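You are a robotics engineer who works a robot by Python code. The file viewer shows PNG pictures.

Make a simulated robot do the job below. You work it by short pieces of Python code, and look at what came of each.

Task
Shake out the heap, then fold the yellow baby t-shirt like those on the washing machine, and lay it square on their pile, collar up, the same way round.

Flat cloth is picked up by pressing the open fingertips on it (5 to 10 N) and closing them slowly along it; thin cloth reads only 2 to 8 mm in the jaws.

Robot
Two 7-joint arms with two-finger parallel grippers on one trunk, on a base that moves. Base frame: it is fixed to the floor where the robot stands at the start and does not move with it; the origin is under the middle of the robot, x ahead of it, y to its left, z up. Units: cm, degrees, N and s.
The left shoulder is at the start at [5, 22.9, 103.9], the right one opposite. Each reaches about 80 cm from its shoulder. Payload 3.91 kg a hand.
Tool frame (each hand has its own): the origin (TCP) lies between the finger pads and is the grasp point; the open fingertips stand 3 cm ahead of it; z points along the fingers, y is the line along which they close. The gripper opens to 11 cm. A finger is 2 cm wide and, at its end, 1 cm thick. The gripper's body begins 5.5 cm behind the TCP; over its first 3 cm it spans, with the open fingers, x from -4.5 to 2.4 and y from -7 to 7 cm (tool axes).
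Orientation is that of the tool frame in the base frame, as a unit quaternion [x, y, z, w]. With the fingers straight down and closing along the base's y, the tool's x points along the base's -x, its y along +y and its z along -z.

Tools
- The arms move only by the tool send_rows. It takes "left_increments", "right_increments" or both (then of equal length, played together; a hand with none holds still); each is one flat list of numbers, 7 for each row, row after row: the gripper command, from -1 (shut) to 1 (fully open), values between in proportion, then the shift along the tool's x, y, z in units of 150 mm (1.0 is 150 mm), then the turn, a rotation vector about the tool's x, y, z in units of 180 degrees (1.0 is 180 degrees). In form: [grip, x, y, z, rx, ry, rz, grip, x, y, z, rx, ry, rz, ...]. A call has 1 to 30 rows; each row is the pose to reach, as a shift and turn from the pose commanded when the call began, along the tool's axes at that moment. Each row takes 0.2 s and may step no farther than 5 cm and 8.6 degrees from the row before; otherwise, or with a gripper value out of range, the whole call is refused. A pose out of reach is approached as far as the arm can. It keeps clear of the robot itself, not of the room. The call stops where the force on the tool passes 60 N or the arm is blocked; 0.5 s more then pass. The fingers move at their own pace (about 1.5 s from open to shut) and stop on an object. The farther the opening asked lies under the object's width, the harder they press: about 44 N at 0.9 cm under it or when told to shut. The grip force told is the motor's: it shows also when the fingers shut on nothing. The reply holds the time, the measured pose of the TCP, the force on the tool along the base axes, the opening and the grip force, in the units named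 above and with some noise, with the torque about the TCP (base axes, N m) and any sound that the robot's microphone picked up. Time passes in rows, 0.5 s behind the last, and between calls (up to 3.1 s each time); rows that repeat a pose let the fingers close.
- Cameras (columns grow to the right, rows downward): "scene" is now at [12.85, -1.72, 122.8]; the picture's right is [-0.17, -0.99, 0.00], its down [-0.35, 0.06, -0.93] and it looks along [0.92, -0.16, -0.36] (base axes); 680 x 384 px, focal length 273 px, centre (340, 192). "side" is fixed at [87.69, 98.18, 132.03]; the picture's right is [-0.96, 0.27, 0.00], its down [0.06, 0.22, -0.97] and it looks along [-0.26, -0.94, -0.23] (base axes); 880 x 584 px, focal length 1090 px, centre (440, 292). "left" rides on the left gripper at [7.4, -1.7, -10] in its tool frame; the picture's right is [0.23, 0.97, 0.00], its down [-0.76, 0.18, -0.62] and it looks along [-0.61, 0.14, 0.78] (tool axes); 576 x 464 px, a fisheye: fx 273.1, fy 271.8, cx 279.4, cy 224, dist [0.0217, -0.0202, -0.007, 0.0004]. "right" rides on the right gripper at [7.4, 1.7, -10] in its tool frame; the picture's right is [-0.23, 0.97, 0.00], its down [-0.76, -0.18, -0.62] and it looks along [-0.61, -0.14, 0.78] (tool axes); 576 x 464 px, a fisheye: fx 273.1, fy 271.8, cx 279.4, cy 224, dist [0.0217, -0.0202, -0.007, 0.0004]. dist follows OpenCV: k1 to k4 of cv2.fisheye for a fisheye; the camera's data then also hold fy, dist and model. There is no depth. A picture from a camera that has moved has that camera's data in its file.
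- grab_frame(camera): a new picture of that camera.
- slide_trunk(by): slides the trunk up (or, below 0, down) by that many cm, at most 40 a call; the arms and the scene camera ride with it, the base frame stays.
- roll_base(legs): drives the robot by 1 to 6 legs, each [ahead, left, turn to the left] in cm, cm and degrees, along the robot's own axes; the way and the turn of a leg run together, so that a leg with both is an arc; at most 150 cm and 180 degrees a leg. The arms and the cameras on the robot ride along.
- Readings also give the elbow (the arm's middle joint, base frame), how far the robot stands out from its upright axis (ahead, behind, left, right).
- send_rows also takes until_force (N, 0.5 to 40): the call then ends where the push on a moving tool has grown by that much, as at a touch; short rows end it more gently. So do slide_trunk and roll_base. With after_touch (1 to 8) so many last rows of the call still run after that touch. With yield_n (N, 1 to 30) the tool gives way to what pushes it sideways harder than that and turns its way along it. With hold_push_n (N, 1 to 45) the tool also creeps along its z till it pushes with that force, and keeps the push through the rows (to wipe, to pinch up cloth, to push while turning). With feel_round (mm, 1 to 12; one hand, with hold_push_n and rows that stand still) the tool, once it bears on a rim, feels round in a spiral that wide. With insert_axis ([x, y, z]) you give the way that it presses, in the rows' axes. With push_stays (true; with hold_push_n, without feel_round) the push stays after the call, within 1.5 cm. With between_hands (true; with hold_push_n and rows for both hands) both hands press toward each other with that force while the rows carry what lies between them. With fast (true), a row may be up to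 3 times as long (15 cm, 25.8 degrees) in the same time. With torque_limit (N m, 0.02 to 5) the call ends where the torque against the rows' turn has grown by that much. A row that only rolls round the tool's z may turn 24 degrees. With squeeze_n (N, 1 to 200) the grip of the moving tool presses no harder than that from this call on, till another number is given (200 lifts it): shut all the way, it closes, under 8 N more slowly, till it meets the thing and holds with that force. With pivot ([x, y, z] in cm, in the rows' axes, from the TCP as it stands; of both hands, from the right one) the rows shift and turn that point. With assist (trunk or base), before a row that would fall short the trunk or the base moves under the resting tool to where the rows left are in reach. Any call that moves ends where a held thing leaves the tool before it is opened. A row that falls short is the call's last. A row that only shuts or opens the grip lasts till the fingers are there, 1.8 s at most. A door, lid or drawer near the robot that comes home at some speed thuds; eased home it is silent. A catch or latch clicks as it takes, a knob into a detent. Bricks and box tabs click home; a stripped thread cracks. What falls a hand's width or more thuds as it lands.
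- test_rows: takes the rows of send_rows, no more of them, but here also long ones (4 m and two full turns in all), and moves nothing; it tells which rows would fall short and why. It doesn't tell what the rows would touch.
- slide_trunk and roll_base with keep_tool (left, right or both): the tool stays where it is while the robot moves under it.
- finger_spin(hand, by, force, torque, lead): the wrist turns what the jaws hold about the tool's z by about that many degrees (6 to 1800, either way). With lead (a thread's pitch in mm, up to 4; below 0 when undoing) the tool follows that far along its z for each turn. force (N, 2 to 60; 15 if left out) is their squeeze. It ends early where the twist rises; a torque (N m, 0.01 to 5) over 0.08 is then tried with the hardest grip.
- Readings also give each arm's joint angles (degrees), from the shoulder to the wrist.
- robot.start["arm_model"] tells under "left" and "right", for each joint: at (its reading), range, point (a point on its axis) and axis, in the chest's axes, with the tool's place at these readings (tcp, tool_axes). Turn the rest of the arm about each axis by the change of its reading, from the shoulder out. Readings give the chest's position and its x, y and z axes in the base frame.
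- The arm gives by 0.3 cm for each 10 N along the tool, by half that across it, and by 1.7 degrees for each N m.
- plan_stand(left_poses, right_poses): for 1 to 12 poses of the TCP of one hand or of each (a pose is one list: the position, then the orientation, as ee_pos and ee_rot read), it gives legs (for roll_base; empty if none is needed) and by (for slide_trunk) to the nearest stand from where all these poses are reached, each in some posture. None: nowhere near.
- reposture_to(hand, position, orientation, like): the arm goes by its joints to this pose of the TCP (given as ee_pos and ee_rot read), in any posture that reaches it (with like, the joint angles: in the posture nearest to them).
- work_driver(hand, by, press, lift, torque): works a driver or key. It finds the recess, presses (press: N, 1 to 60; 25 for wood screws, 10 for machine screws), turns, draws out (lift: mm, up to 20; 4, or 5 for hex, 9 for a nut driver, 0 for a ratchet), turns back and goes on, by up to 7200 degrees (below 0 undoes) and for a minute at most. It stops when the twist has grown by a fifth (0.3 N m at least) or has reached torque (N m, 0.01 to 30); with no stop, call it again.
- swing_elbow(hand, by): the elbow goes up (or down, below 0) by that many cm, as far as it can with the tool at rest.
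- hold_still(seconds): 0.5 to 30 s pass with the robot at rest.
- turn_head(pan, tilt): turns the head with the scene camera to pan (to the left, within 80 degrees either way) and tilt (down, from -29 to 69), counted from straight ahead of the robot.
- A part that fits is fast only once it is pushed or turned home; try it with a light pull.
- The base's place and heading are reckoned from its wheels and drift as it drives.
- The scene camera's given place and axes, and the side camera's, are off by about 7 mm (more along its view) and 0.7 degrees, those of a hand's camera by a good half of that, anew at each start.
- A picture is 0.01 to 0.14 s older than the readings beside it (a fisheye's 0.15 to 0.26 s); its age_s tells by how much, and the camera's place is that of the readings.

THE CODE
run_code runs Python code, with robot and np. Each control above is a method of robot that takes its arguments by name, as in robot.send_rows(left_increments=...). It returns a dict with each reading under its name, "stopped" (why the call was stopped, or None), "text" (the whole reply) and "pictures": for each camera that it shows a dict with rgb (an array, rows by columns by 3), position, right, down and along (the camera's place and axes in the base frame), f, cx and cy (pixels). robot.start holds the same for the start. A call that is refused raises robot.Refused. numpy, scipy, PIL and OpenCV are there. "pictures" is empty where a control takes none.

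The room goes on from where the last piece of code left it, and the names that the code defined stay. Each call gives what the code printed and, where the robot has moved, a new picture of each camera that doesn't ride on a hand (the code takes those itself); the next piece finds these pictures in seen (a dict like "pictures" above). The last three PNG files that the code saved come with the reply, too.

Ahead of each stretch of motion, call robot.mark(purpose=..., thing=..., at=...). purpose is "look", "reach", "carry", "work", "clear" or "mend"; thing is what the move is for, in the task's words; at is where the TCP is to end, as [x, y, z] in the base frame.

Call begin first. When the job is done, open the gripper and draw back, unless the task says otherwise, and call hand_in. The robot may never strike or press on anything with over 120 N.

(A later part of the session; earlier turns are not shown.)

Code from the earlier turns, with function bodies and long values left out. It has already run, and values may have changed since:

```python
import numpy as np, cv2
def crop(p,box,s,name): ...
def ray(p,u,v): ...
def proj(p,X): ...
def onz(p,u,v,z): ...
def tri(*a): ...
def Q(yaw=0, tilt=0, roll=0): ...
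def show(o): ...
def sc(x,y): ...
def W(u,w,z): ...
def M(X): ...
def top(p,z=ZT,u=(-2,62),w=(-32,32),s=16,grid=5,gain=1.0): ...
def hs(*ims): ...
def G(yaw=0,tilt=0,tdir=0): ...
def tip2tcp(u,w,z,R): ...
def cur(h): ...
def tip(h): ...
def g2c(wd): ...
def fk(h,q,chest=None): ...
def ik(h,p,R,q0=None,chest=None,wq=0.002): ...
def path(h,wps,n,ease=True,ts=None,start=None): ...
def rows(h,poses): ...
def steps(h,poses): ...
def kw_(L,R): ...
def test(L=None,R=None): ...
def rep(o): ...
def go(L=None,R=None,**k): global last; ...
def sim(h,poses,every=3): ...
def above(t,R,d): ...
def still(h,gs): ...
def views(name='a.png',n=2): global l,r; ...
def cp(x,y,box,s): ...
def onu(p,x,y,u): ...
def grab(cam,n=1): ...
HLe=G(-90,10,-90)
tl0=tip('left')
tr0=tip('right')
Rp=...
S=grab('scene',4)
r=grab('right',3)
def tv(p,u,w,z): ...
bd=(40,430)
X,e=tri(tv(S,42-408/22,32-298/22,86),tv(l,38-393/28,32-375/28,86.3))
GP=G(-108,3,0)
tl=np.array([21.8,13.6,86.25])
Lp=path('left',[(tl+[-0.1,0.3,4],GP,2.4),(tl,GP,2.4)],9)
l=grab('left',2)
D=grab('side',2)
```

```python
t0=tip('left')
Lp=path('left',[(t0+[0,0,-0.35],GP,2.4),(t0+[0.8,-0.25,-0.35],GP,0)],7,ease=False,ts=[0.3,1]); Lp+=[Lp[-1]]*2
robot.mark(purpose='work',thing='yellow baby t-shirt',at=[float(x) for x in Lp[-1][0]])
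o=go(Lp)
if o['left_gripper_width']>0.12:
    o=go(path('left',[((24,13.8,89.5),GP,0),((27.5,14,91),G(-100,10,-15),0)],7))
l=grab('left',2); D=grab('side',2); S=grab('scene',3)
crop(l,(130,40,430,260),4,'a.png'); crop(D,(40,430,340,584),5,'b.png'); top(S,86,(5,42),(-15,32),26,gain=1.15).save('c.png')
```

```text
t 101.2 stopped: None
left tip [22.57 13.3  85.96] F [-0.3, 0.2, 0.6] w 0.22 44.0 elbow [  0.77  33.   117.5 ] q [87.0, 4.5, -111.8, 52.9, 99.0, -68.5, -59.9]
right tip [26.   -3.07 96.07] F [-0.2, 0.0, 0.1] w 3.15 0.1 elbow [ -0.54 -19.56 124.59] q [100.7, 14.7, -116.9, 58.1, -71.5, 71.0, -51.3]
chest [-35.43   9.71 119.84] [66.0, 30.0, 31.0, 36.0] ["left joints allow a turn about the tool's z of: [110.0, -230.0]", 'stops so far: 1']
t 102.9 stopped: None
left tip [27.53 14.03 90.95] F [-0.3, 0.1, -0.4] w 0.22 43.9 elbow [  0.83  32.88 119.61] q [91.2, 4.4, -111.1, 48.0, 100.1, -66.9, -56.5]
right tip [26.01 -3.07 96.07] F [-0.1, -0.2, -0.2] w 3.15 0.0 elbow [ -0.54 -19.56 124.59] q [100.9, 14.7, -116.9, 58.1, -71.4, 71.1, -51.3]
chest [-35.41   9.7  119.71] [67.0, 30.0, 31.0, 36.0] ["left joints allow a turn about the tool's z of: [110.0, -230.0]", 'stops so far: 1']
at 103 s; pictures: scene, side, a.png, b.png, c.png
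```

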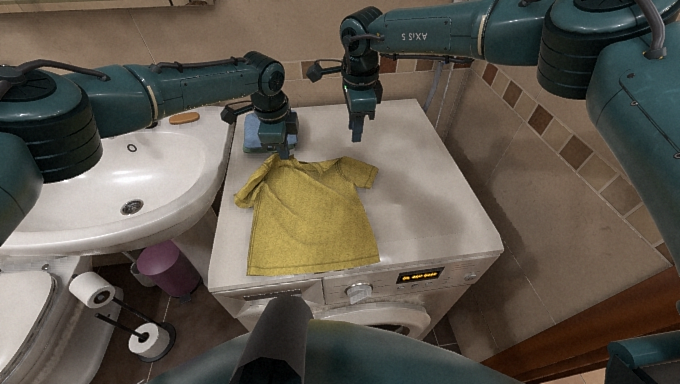

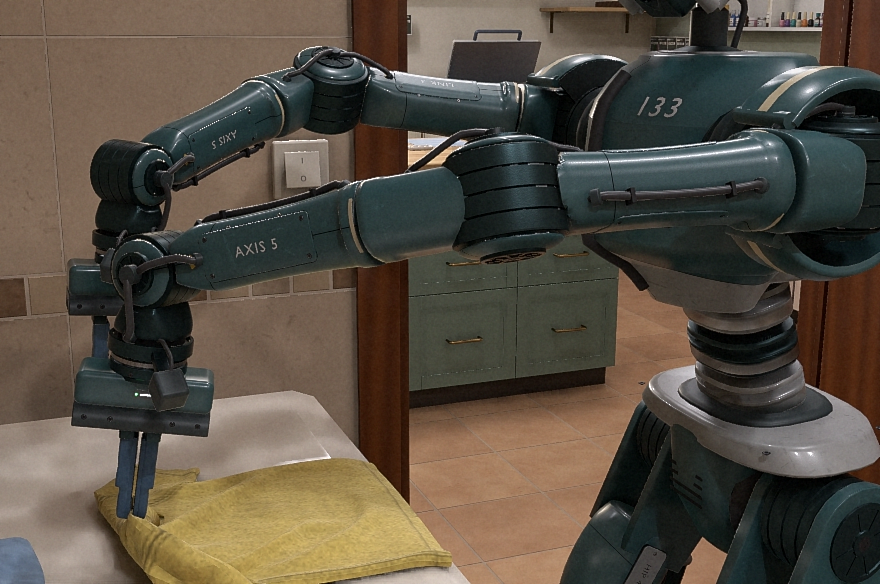

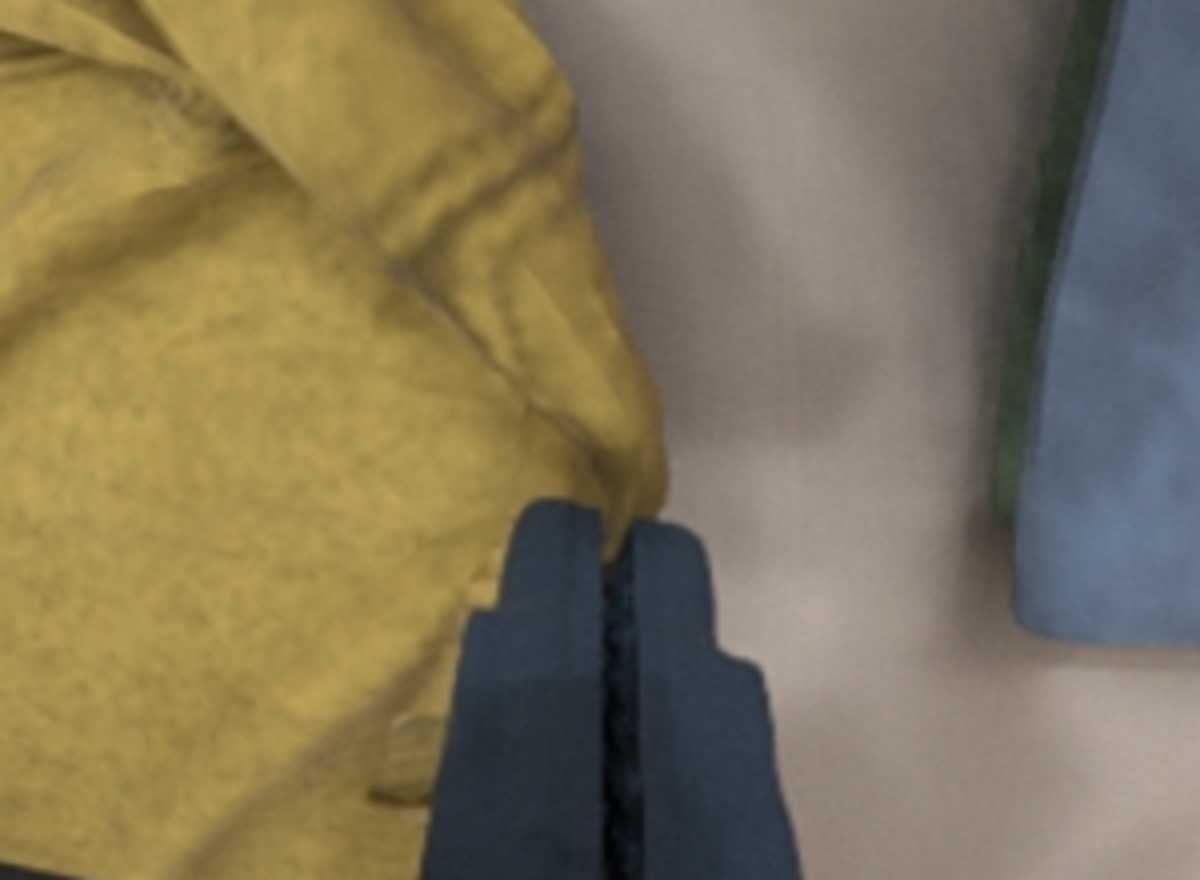

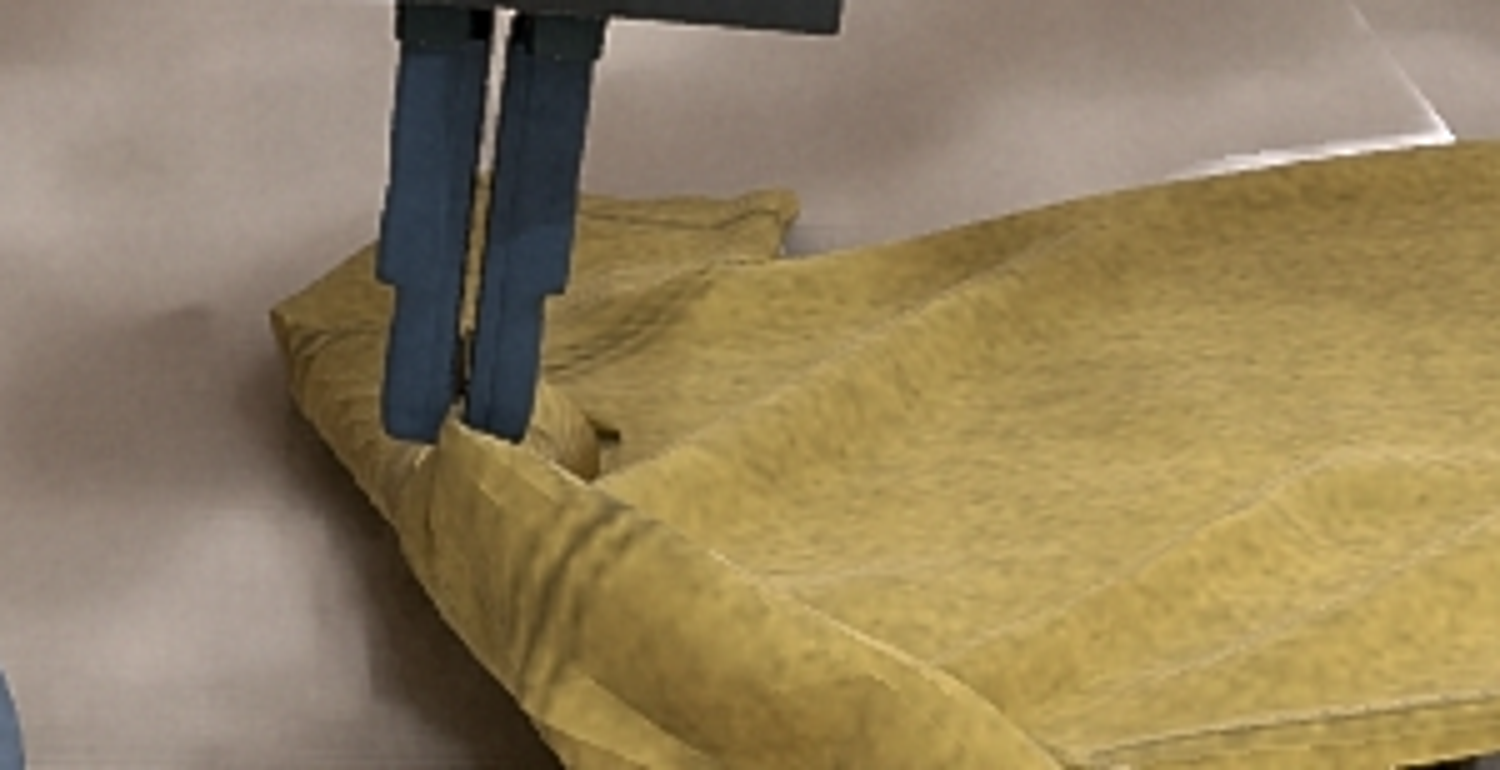

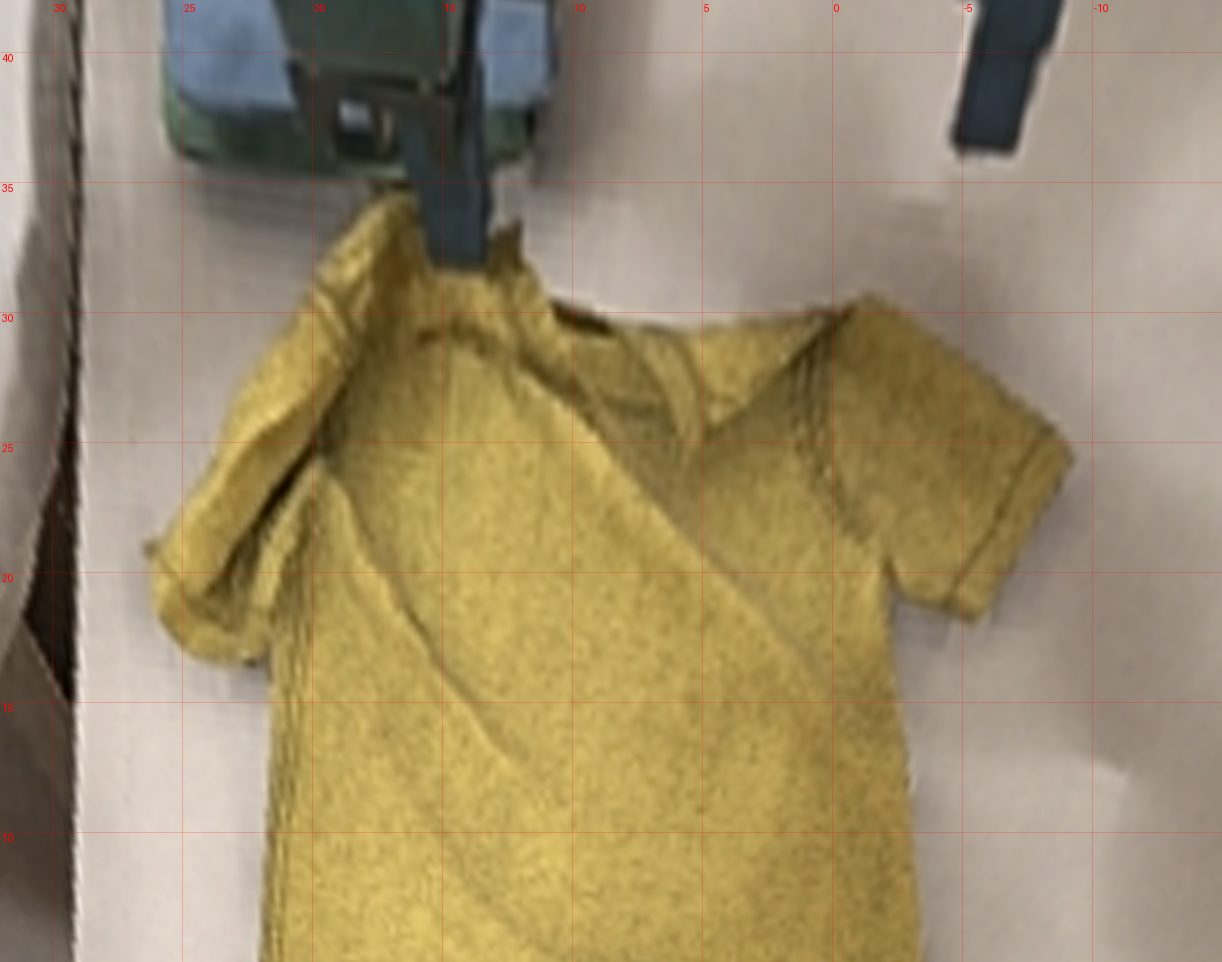

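```python
GE=G(-95,20,-18)
Lp=path('left',[((30.5,14.2,88.8),GE,0),((32.0,14.2,86.3),GE,0)],7)
Lp+=path('left',[((32.8,14.2,86.3),GE,1.8),((33.2,14.3,89.5),GE,2.2),((24,23,97),G(-90,8,-90),3.0)],12,ts=[0.28,0.5,1],start=Lp[-1])
test(Lp)
robot.mark(purpose='work',thing='yellow baby t-shirt',at=[float(x) for x in Lp[6][0]])
o=go(Lp)
l=grab('left',2); r=grab('right',2); D=grab('side',2); S=grab('scene',3)
crop(D,(40,430,340,584),5,'b.png'); top(S,86,(-5,42),(-15,32),24,gain=1.15).save('c.png')
hs(top(l,86.3,(10,38),(3,32),28,gain=1.15),top(r,86.3,(10,38),(-14,12),28,gain=1.15)).save('a.png')
```

```text
steps (np.float64(3.8), np.float64(4.2)) None
every row is in reach
t 107.6 stopped: None
left tip [23.91 23.08 96.94] F [0.3, 0.2, -0.5] w 2.9 0.1 elbow [ -1.05  42.74 122.51] q [96.2, 23.0, -104.9, 61.4, 107.6, -76.8, -53.9]
right tip [26.01 -3.08 96.06] F [0.1, -0.1, -0.2] w 3.15 0.1 elbow [ -0.54 -19.56 124.59] q [100.7, 14.7, -117.0, 58.1, -71.5, 70.9, -51.3]
chest [-35.45   9.69 119.9 ] [66.0, 30.0, 40.0, 36.0] ["left joints allow a turn about the tool's z of: [120.0, -240.0]", 'stops so far: 1']
at 108 s; pictures: scene, side, b.png, c.png, a.png
```

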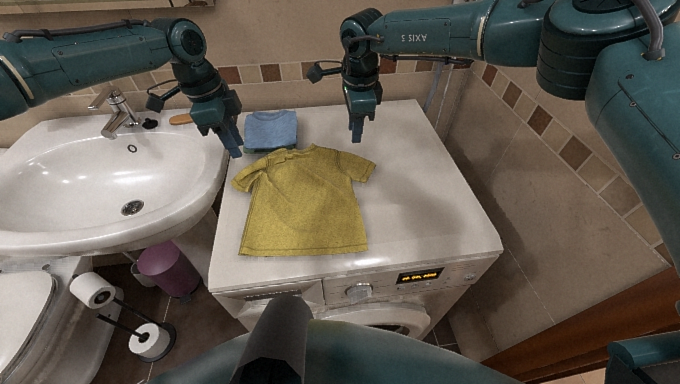

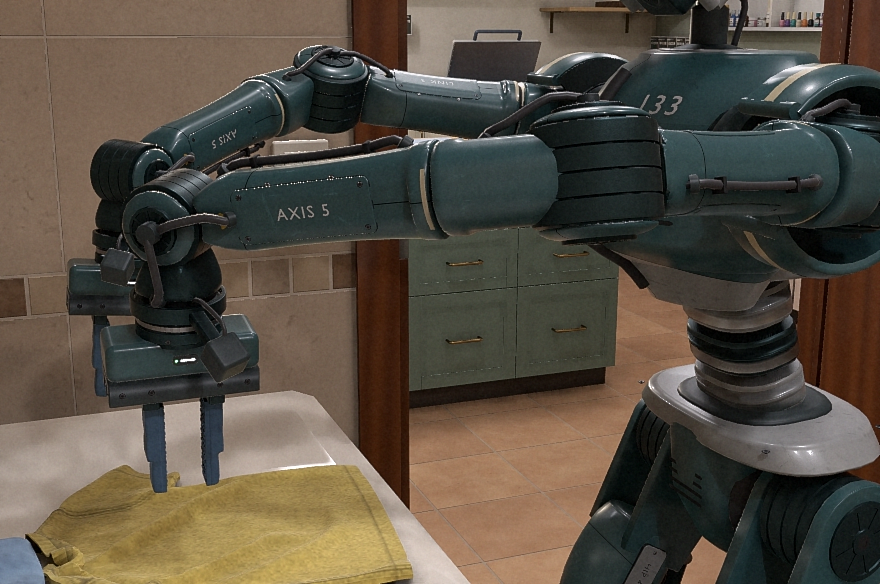

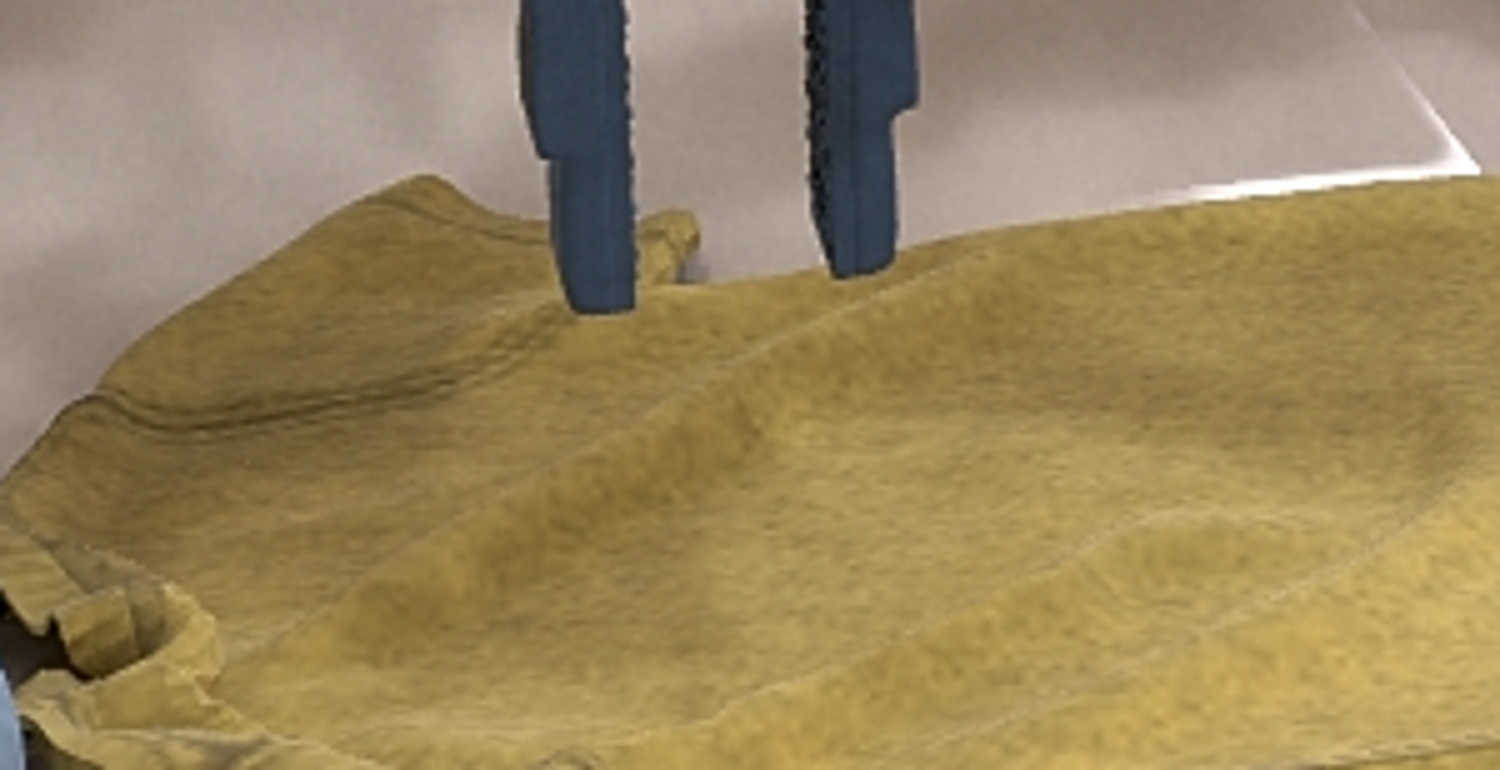

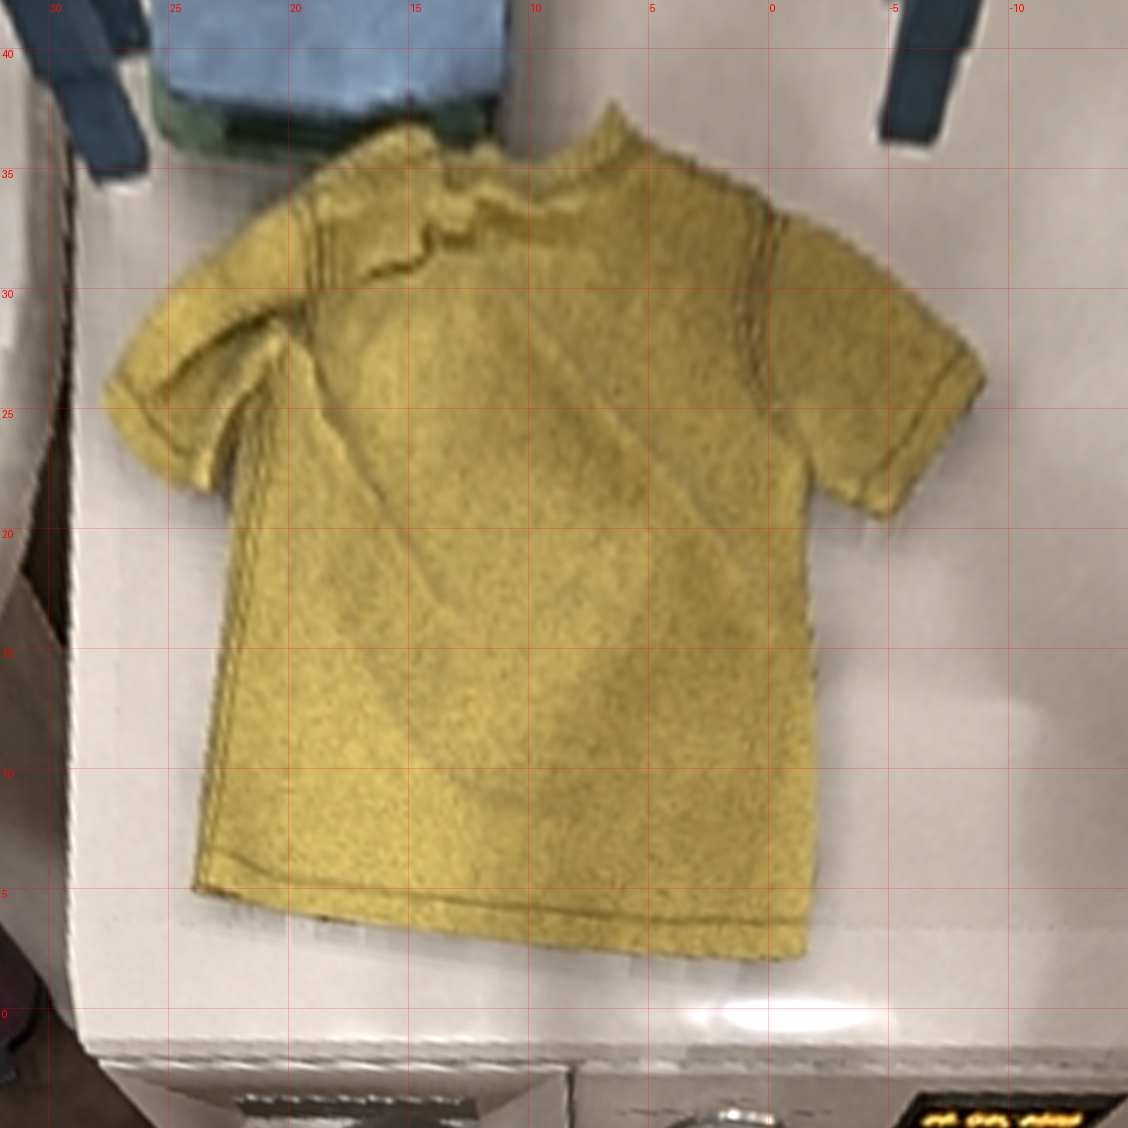

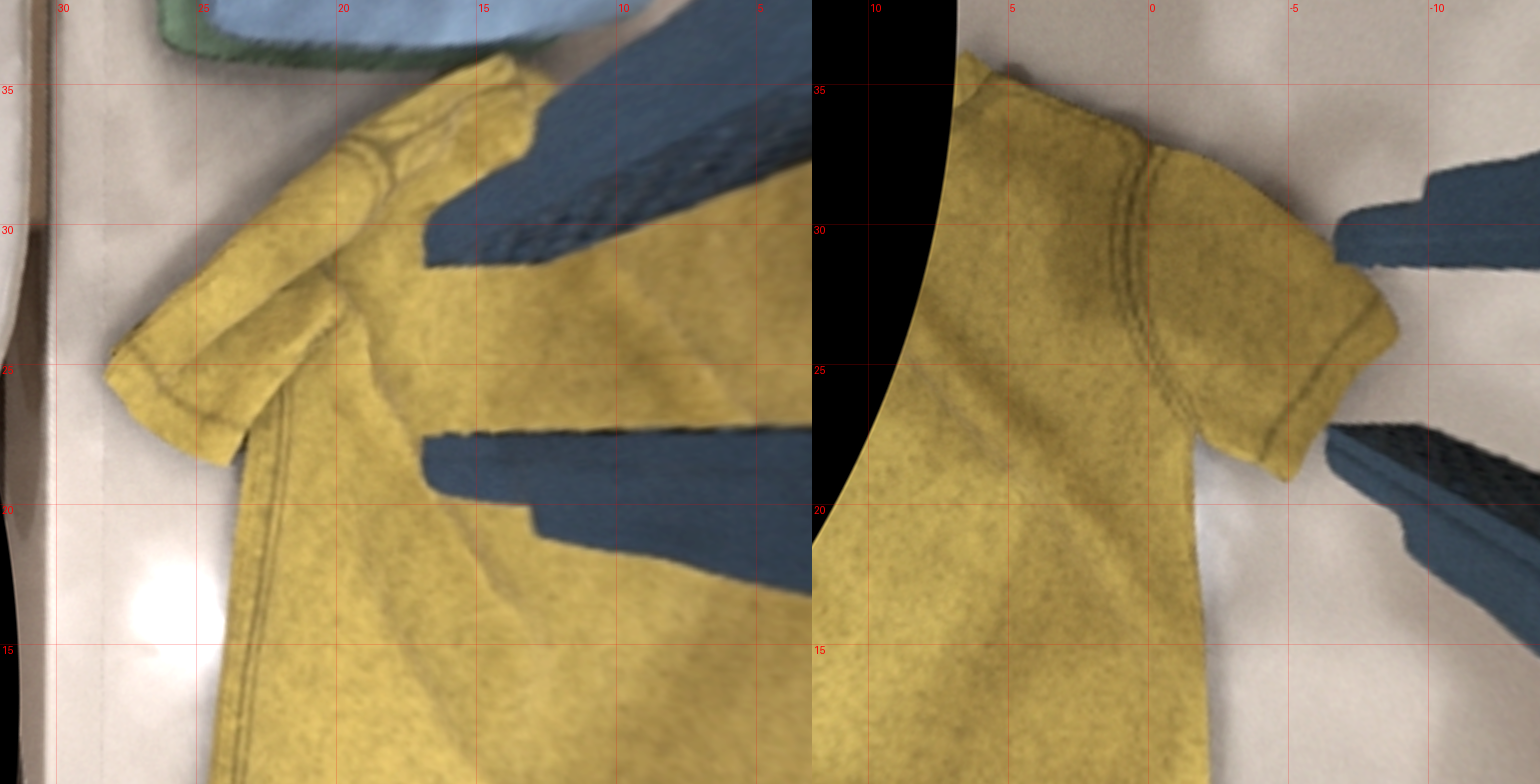

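```python
S=grab('scene',8); D=grab('side',4); l=grab('left',4)
crop(S,(225,135,345,205),12,'a.png'); crop(D,(0,500,150,584),10,'b.png'); crop(l,(220,60,420,240),6,'c.png')
```

```text
at 108 s; pictures: a.png, b.png, c.png
```

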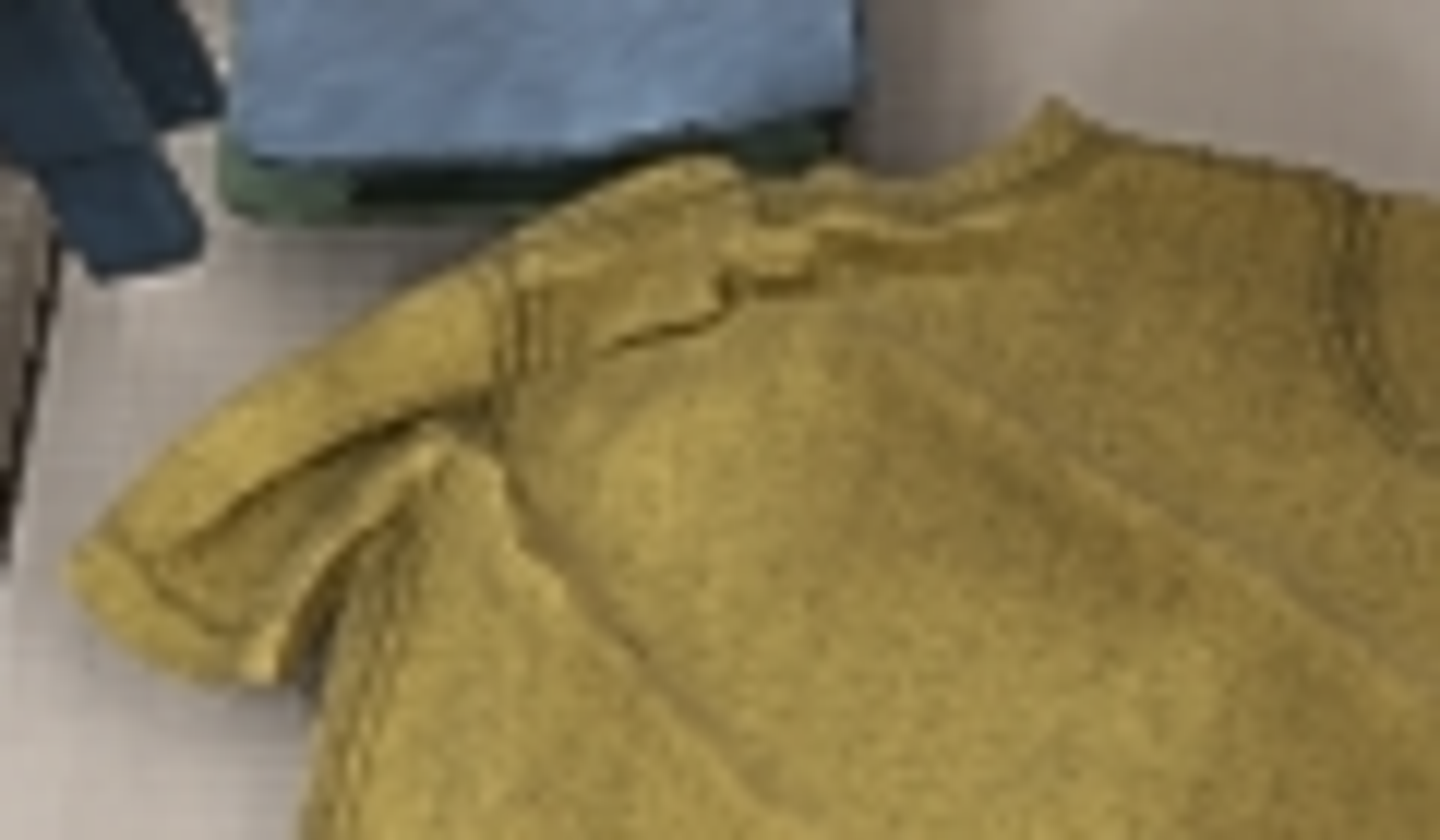

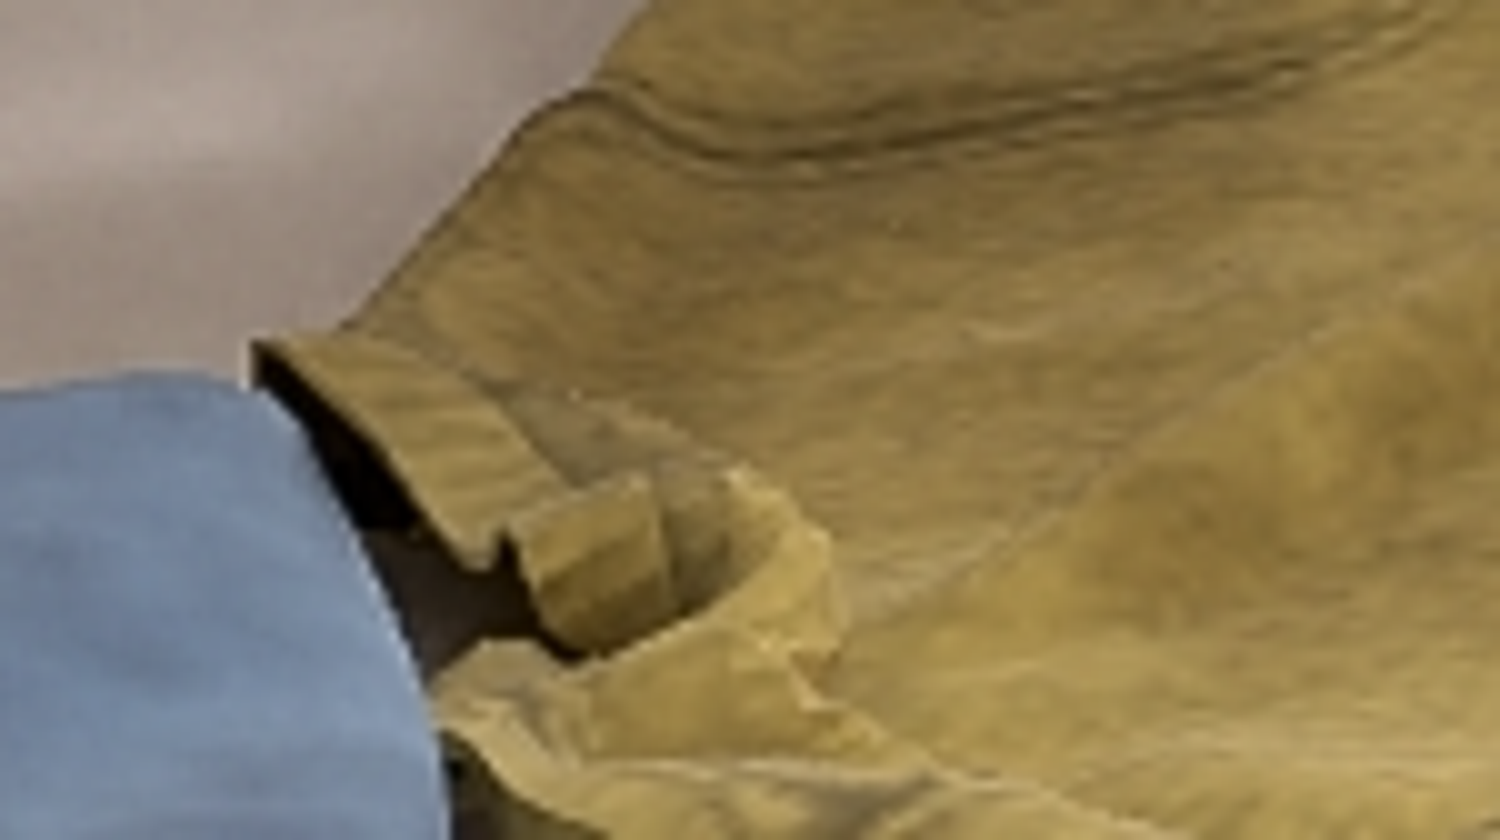

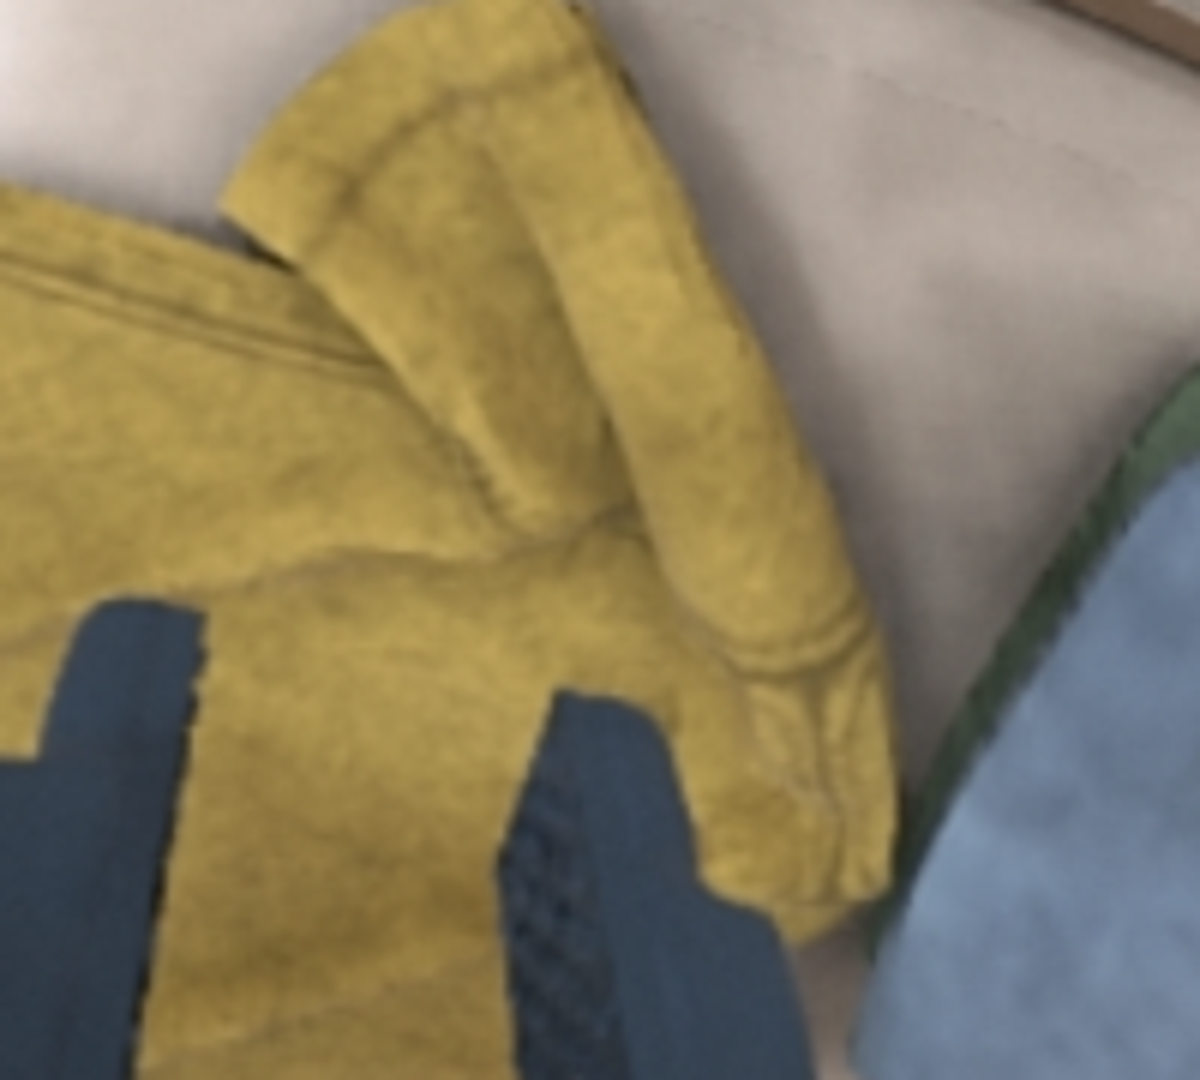

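```python
GCl=G(-127,0,0); GCr=G(-36,0,0)
cl=np.array([24.2,26.1,86.2]); cr=np.array([25.3,-7.1,86.0])
Lp=path('left',[(cl+[0,-0.2,4],GCl,3.3),(cl,GCl,3.3)],11,ts=[0.68,1]); Rp=path('right',[(cr+[0,0.2,4],GCr,3.3),(cr,GCr,3.3)],13,ts=[0.7,1])
Lp=path('left',[(cl+[0,-0.2,4],GCl,3.3),(cl,GCl,3.3)],13,ts=[0.7,1])
test(Lp,Rp)
robot.mark(purpose='reach',thing='yellow baby t-shirt',at=[float(x) for x in Rp[-1][0]])
o=go(Lp,Rp)
views()
```

```text
steps (np.float64(1.2), np.float64(5.2)) (np.float64(1.3), np.float64(7.4))
every row is in reach
t 110.6 stopped: None
left tip [24.26 25.97 86.19] F [0.1, 0.0, -0.1] w 3.2 0.0 elbow [ -0.45  40.68 117.22] q [85.9, 19.0, -108.2, 54.1, 98.5, -71.9, -92.4]
right tip [25.26 -7.13 85.95] F [-0.2, -0.3, 0.2] w 3.15 0.1 elbow [ -0.25 -19.69 117.79] q [87.4, 15.0, -114.7, 47.6, -74.1, 69.7, -113.8]
chest [-35.43   9.7  119.97] [66.0, 30.0, 38.0, 36.0] ["left joints allow a turn about the tool's z of: [80.0, -270.0]", "right joints allow a turn about the tool's z of: [290.0, -60.0]", 'stops so far: 1']
at 111 s; pictures: scene, side, a.png
```

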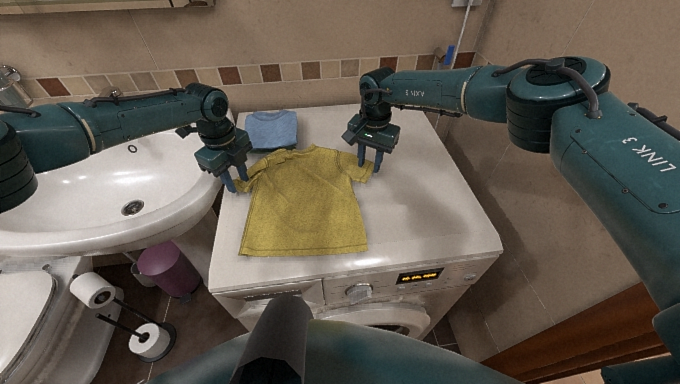

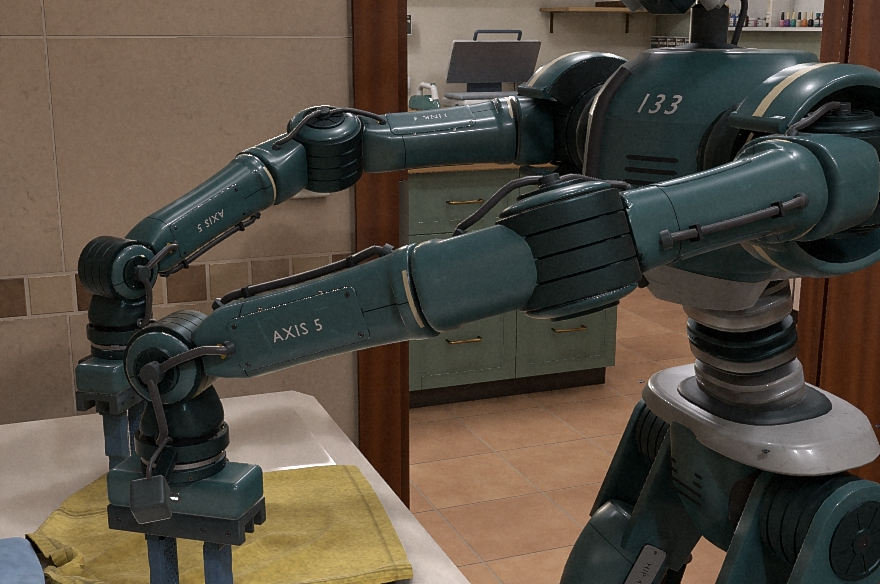

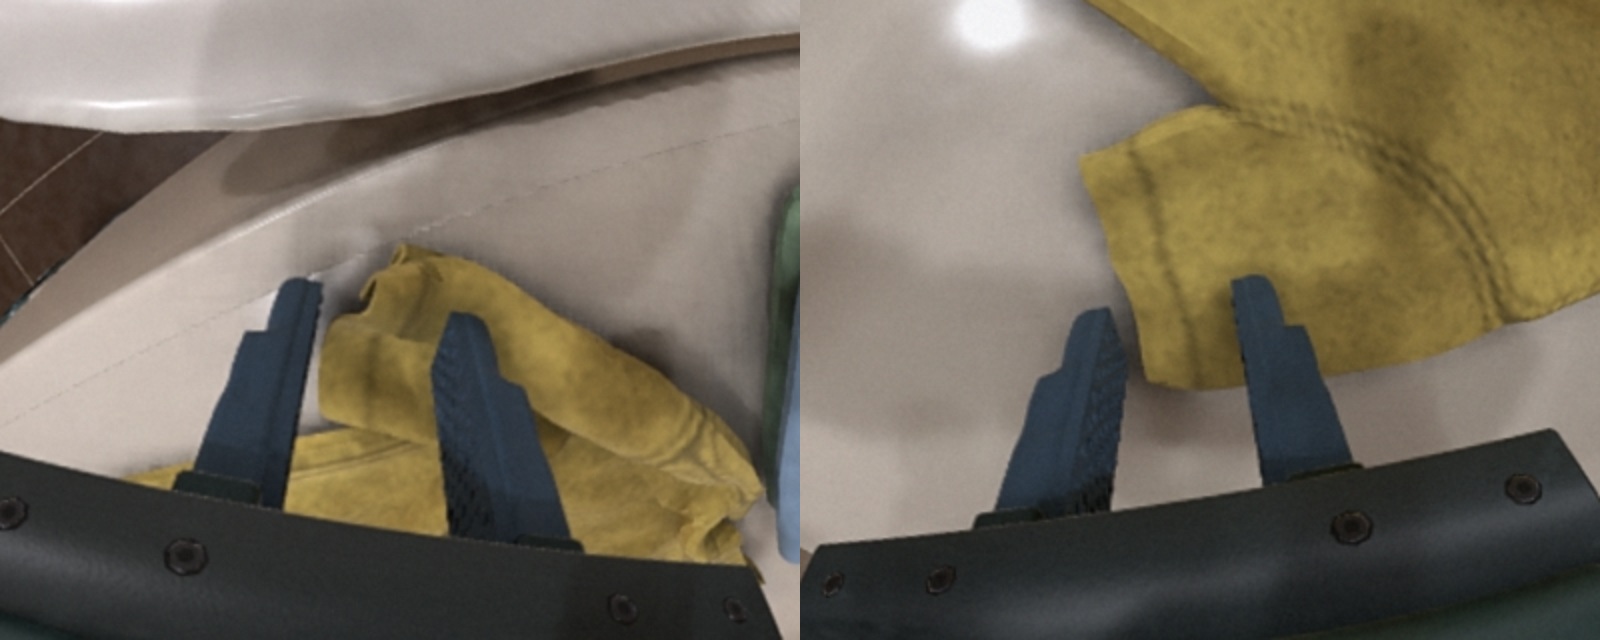

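```python
def pinch(hands,g0,push=6,pre=5,n=5):
    out={}
    for h in hands:
        p,R=cur(h); gs=[g0]*pre+list(np.linspace(g0,0,n+1)[1:])+[0]
        out[h]=[(p,R,g) for g in gs]
    return go(out.get('left'),out.get('right'),hold_push_n=push)
robot.mark(purpose='work',thing='yellow baby t-shirt',at=[float(x) for x in cur('right')[0]])
o=pinch(['left','right'],3.3,n=3)
views()
```

```text
t 118.2 stopped: None
left tip [24.38 25.99 85.68] F [0.8, -0.4, 5.6] w 0.34 8.7 elbow [ -0.42  40.34 116.82] q [85.0, 18.5, -107.9, 52.9, 98.0, -71.5, -92.6]
right tip [25.35 -7.07 85.06] F [-0.3, 0.3, 6.2] w 0.31 27.4 elbow [ -0.22 -19.18 117.12] q [86.1, 14.0, -114.5, 45.6, -74.3, 69.2, -114.9]
chest [-35.53   9.72 119.99] [66.0, 30.0, 38.0, 36.0] ["left joints allow a turn about the tool's z of: [80.0, -270.0]", "right joints allow a turn about the tool's z of: [290.0, -50.0]", 'stops so far: 1']
at 118 s; pictures: scene, side, a.png
```

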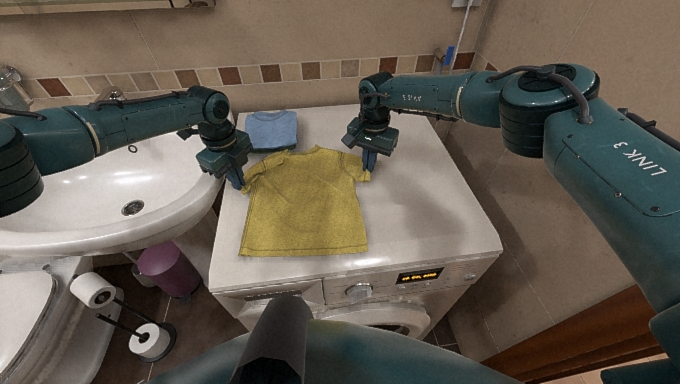

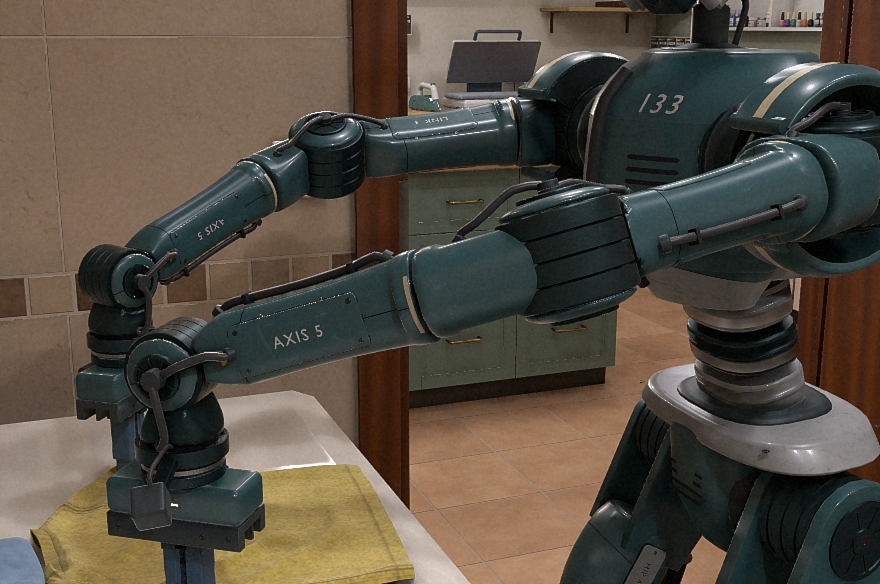

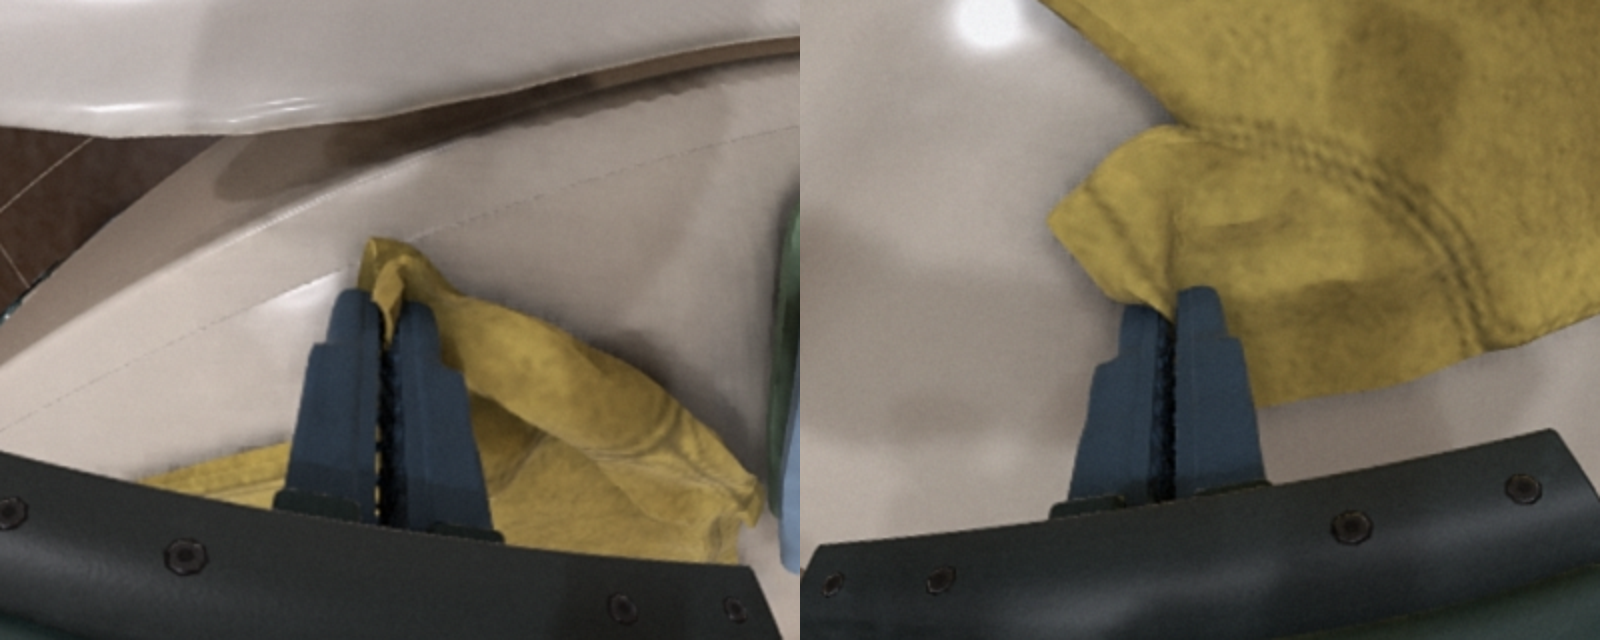

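```python
GCl2=G(-140,12,-50); GCr2=G(-36,10,54)
Lp=path('left',[((25.2,26.3,88.3),GCl2,0)],5); Rp=path('right',[((25.2,-7.2,87.7),GCr2,0)],5)
robot.mark(purpose='work',thing='yellow baby t-shirt',at=[float(x) for x in Lp[-1][0]])
o=go(Lp,Rp)
Lp=path('left',[((25.6,27.8,88.3),GCl2,0)],6,ease=False); Rp=path('right',[((25.2,-8.4,87.7),GCr2,0)],6,ease=False)
o=go(Lp,Rp,until_force=2.0)
S=grab('scene',4); D=grab('side',2)
crop(D,(0,430,440,584),3,'b.png'); top(S,86,(-3,42),(-15,33),24,gain=1.15).save('c.png')
```

```text
t 119.7 stopped: None
left tip [25.17 26.33 87.89] F [0.3, 0.2, -0.2] w 0.33 8.7 elbow [ -2.17  45.48 117.39] q [85.7, 28.6, -103.5, 64.7, 96.7, -62.8, -105.1]
right tip [25.12 -7.18 87.41] F [-0.1, -0.1, 0.0] w 0.31 27.6 elbow [ -1.68 -24.57 118.91] q [89.3, 24.4, -112.2, 60.7, -75.3, 60.9, -111.3]
chest [-35.43   9.71 119.95] [65.0, 30.0, 43.0, 41.0] ["left joints allow a turn about the tool's z of: [60.0, -280.0]", "right joints allow a turn about the tool's z of: [290.0, -60.0]", 'stops so far: 1']
t 121.2 stopped: None
left tip [25.52 27.77 88.22] F [0.1, -0.4, -0.4] w 0.33 8.7 elbow [ -2.39  46.12 117.39] q [85.7, 29.7, -102.8, 63.8, 97.1, -63.5, -106.7]
right tip [25.18 -8.46 87.69] F [0.0, -0.1, 0.2] w 0.31 27.4 elbow [ -1.94 -25.23 119.  ] q [89.6, 25.9, -112.0, 60.9, -75.1, 61.4, -112.6]
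chest [-35.42   9.72 119.95] [66.0, 30.0, 43.0, 42.0] ["left joints allow a turn about the tool's z of: [60.0, -280.0]", "right joints allow a turn about the tool's z of: [290.0, -60.0]", 'stops so far: 1']
at 121 s; pictures: scene, side, b.png, c.png
```

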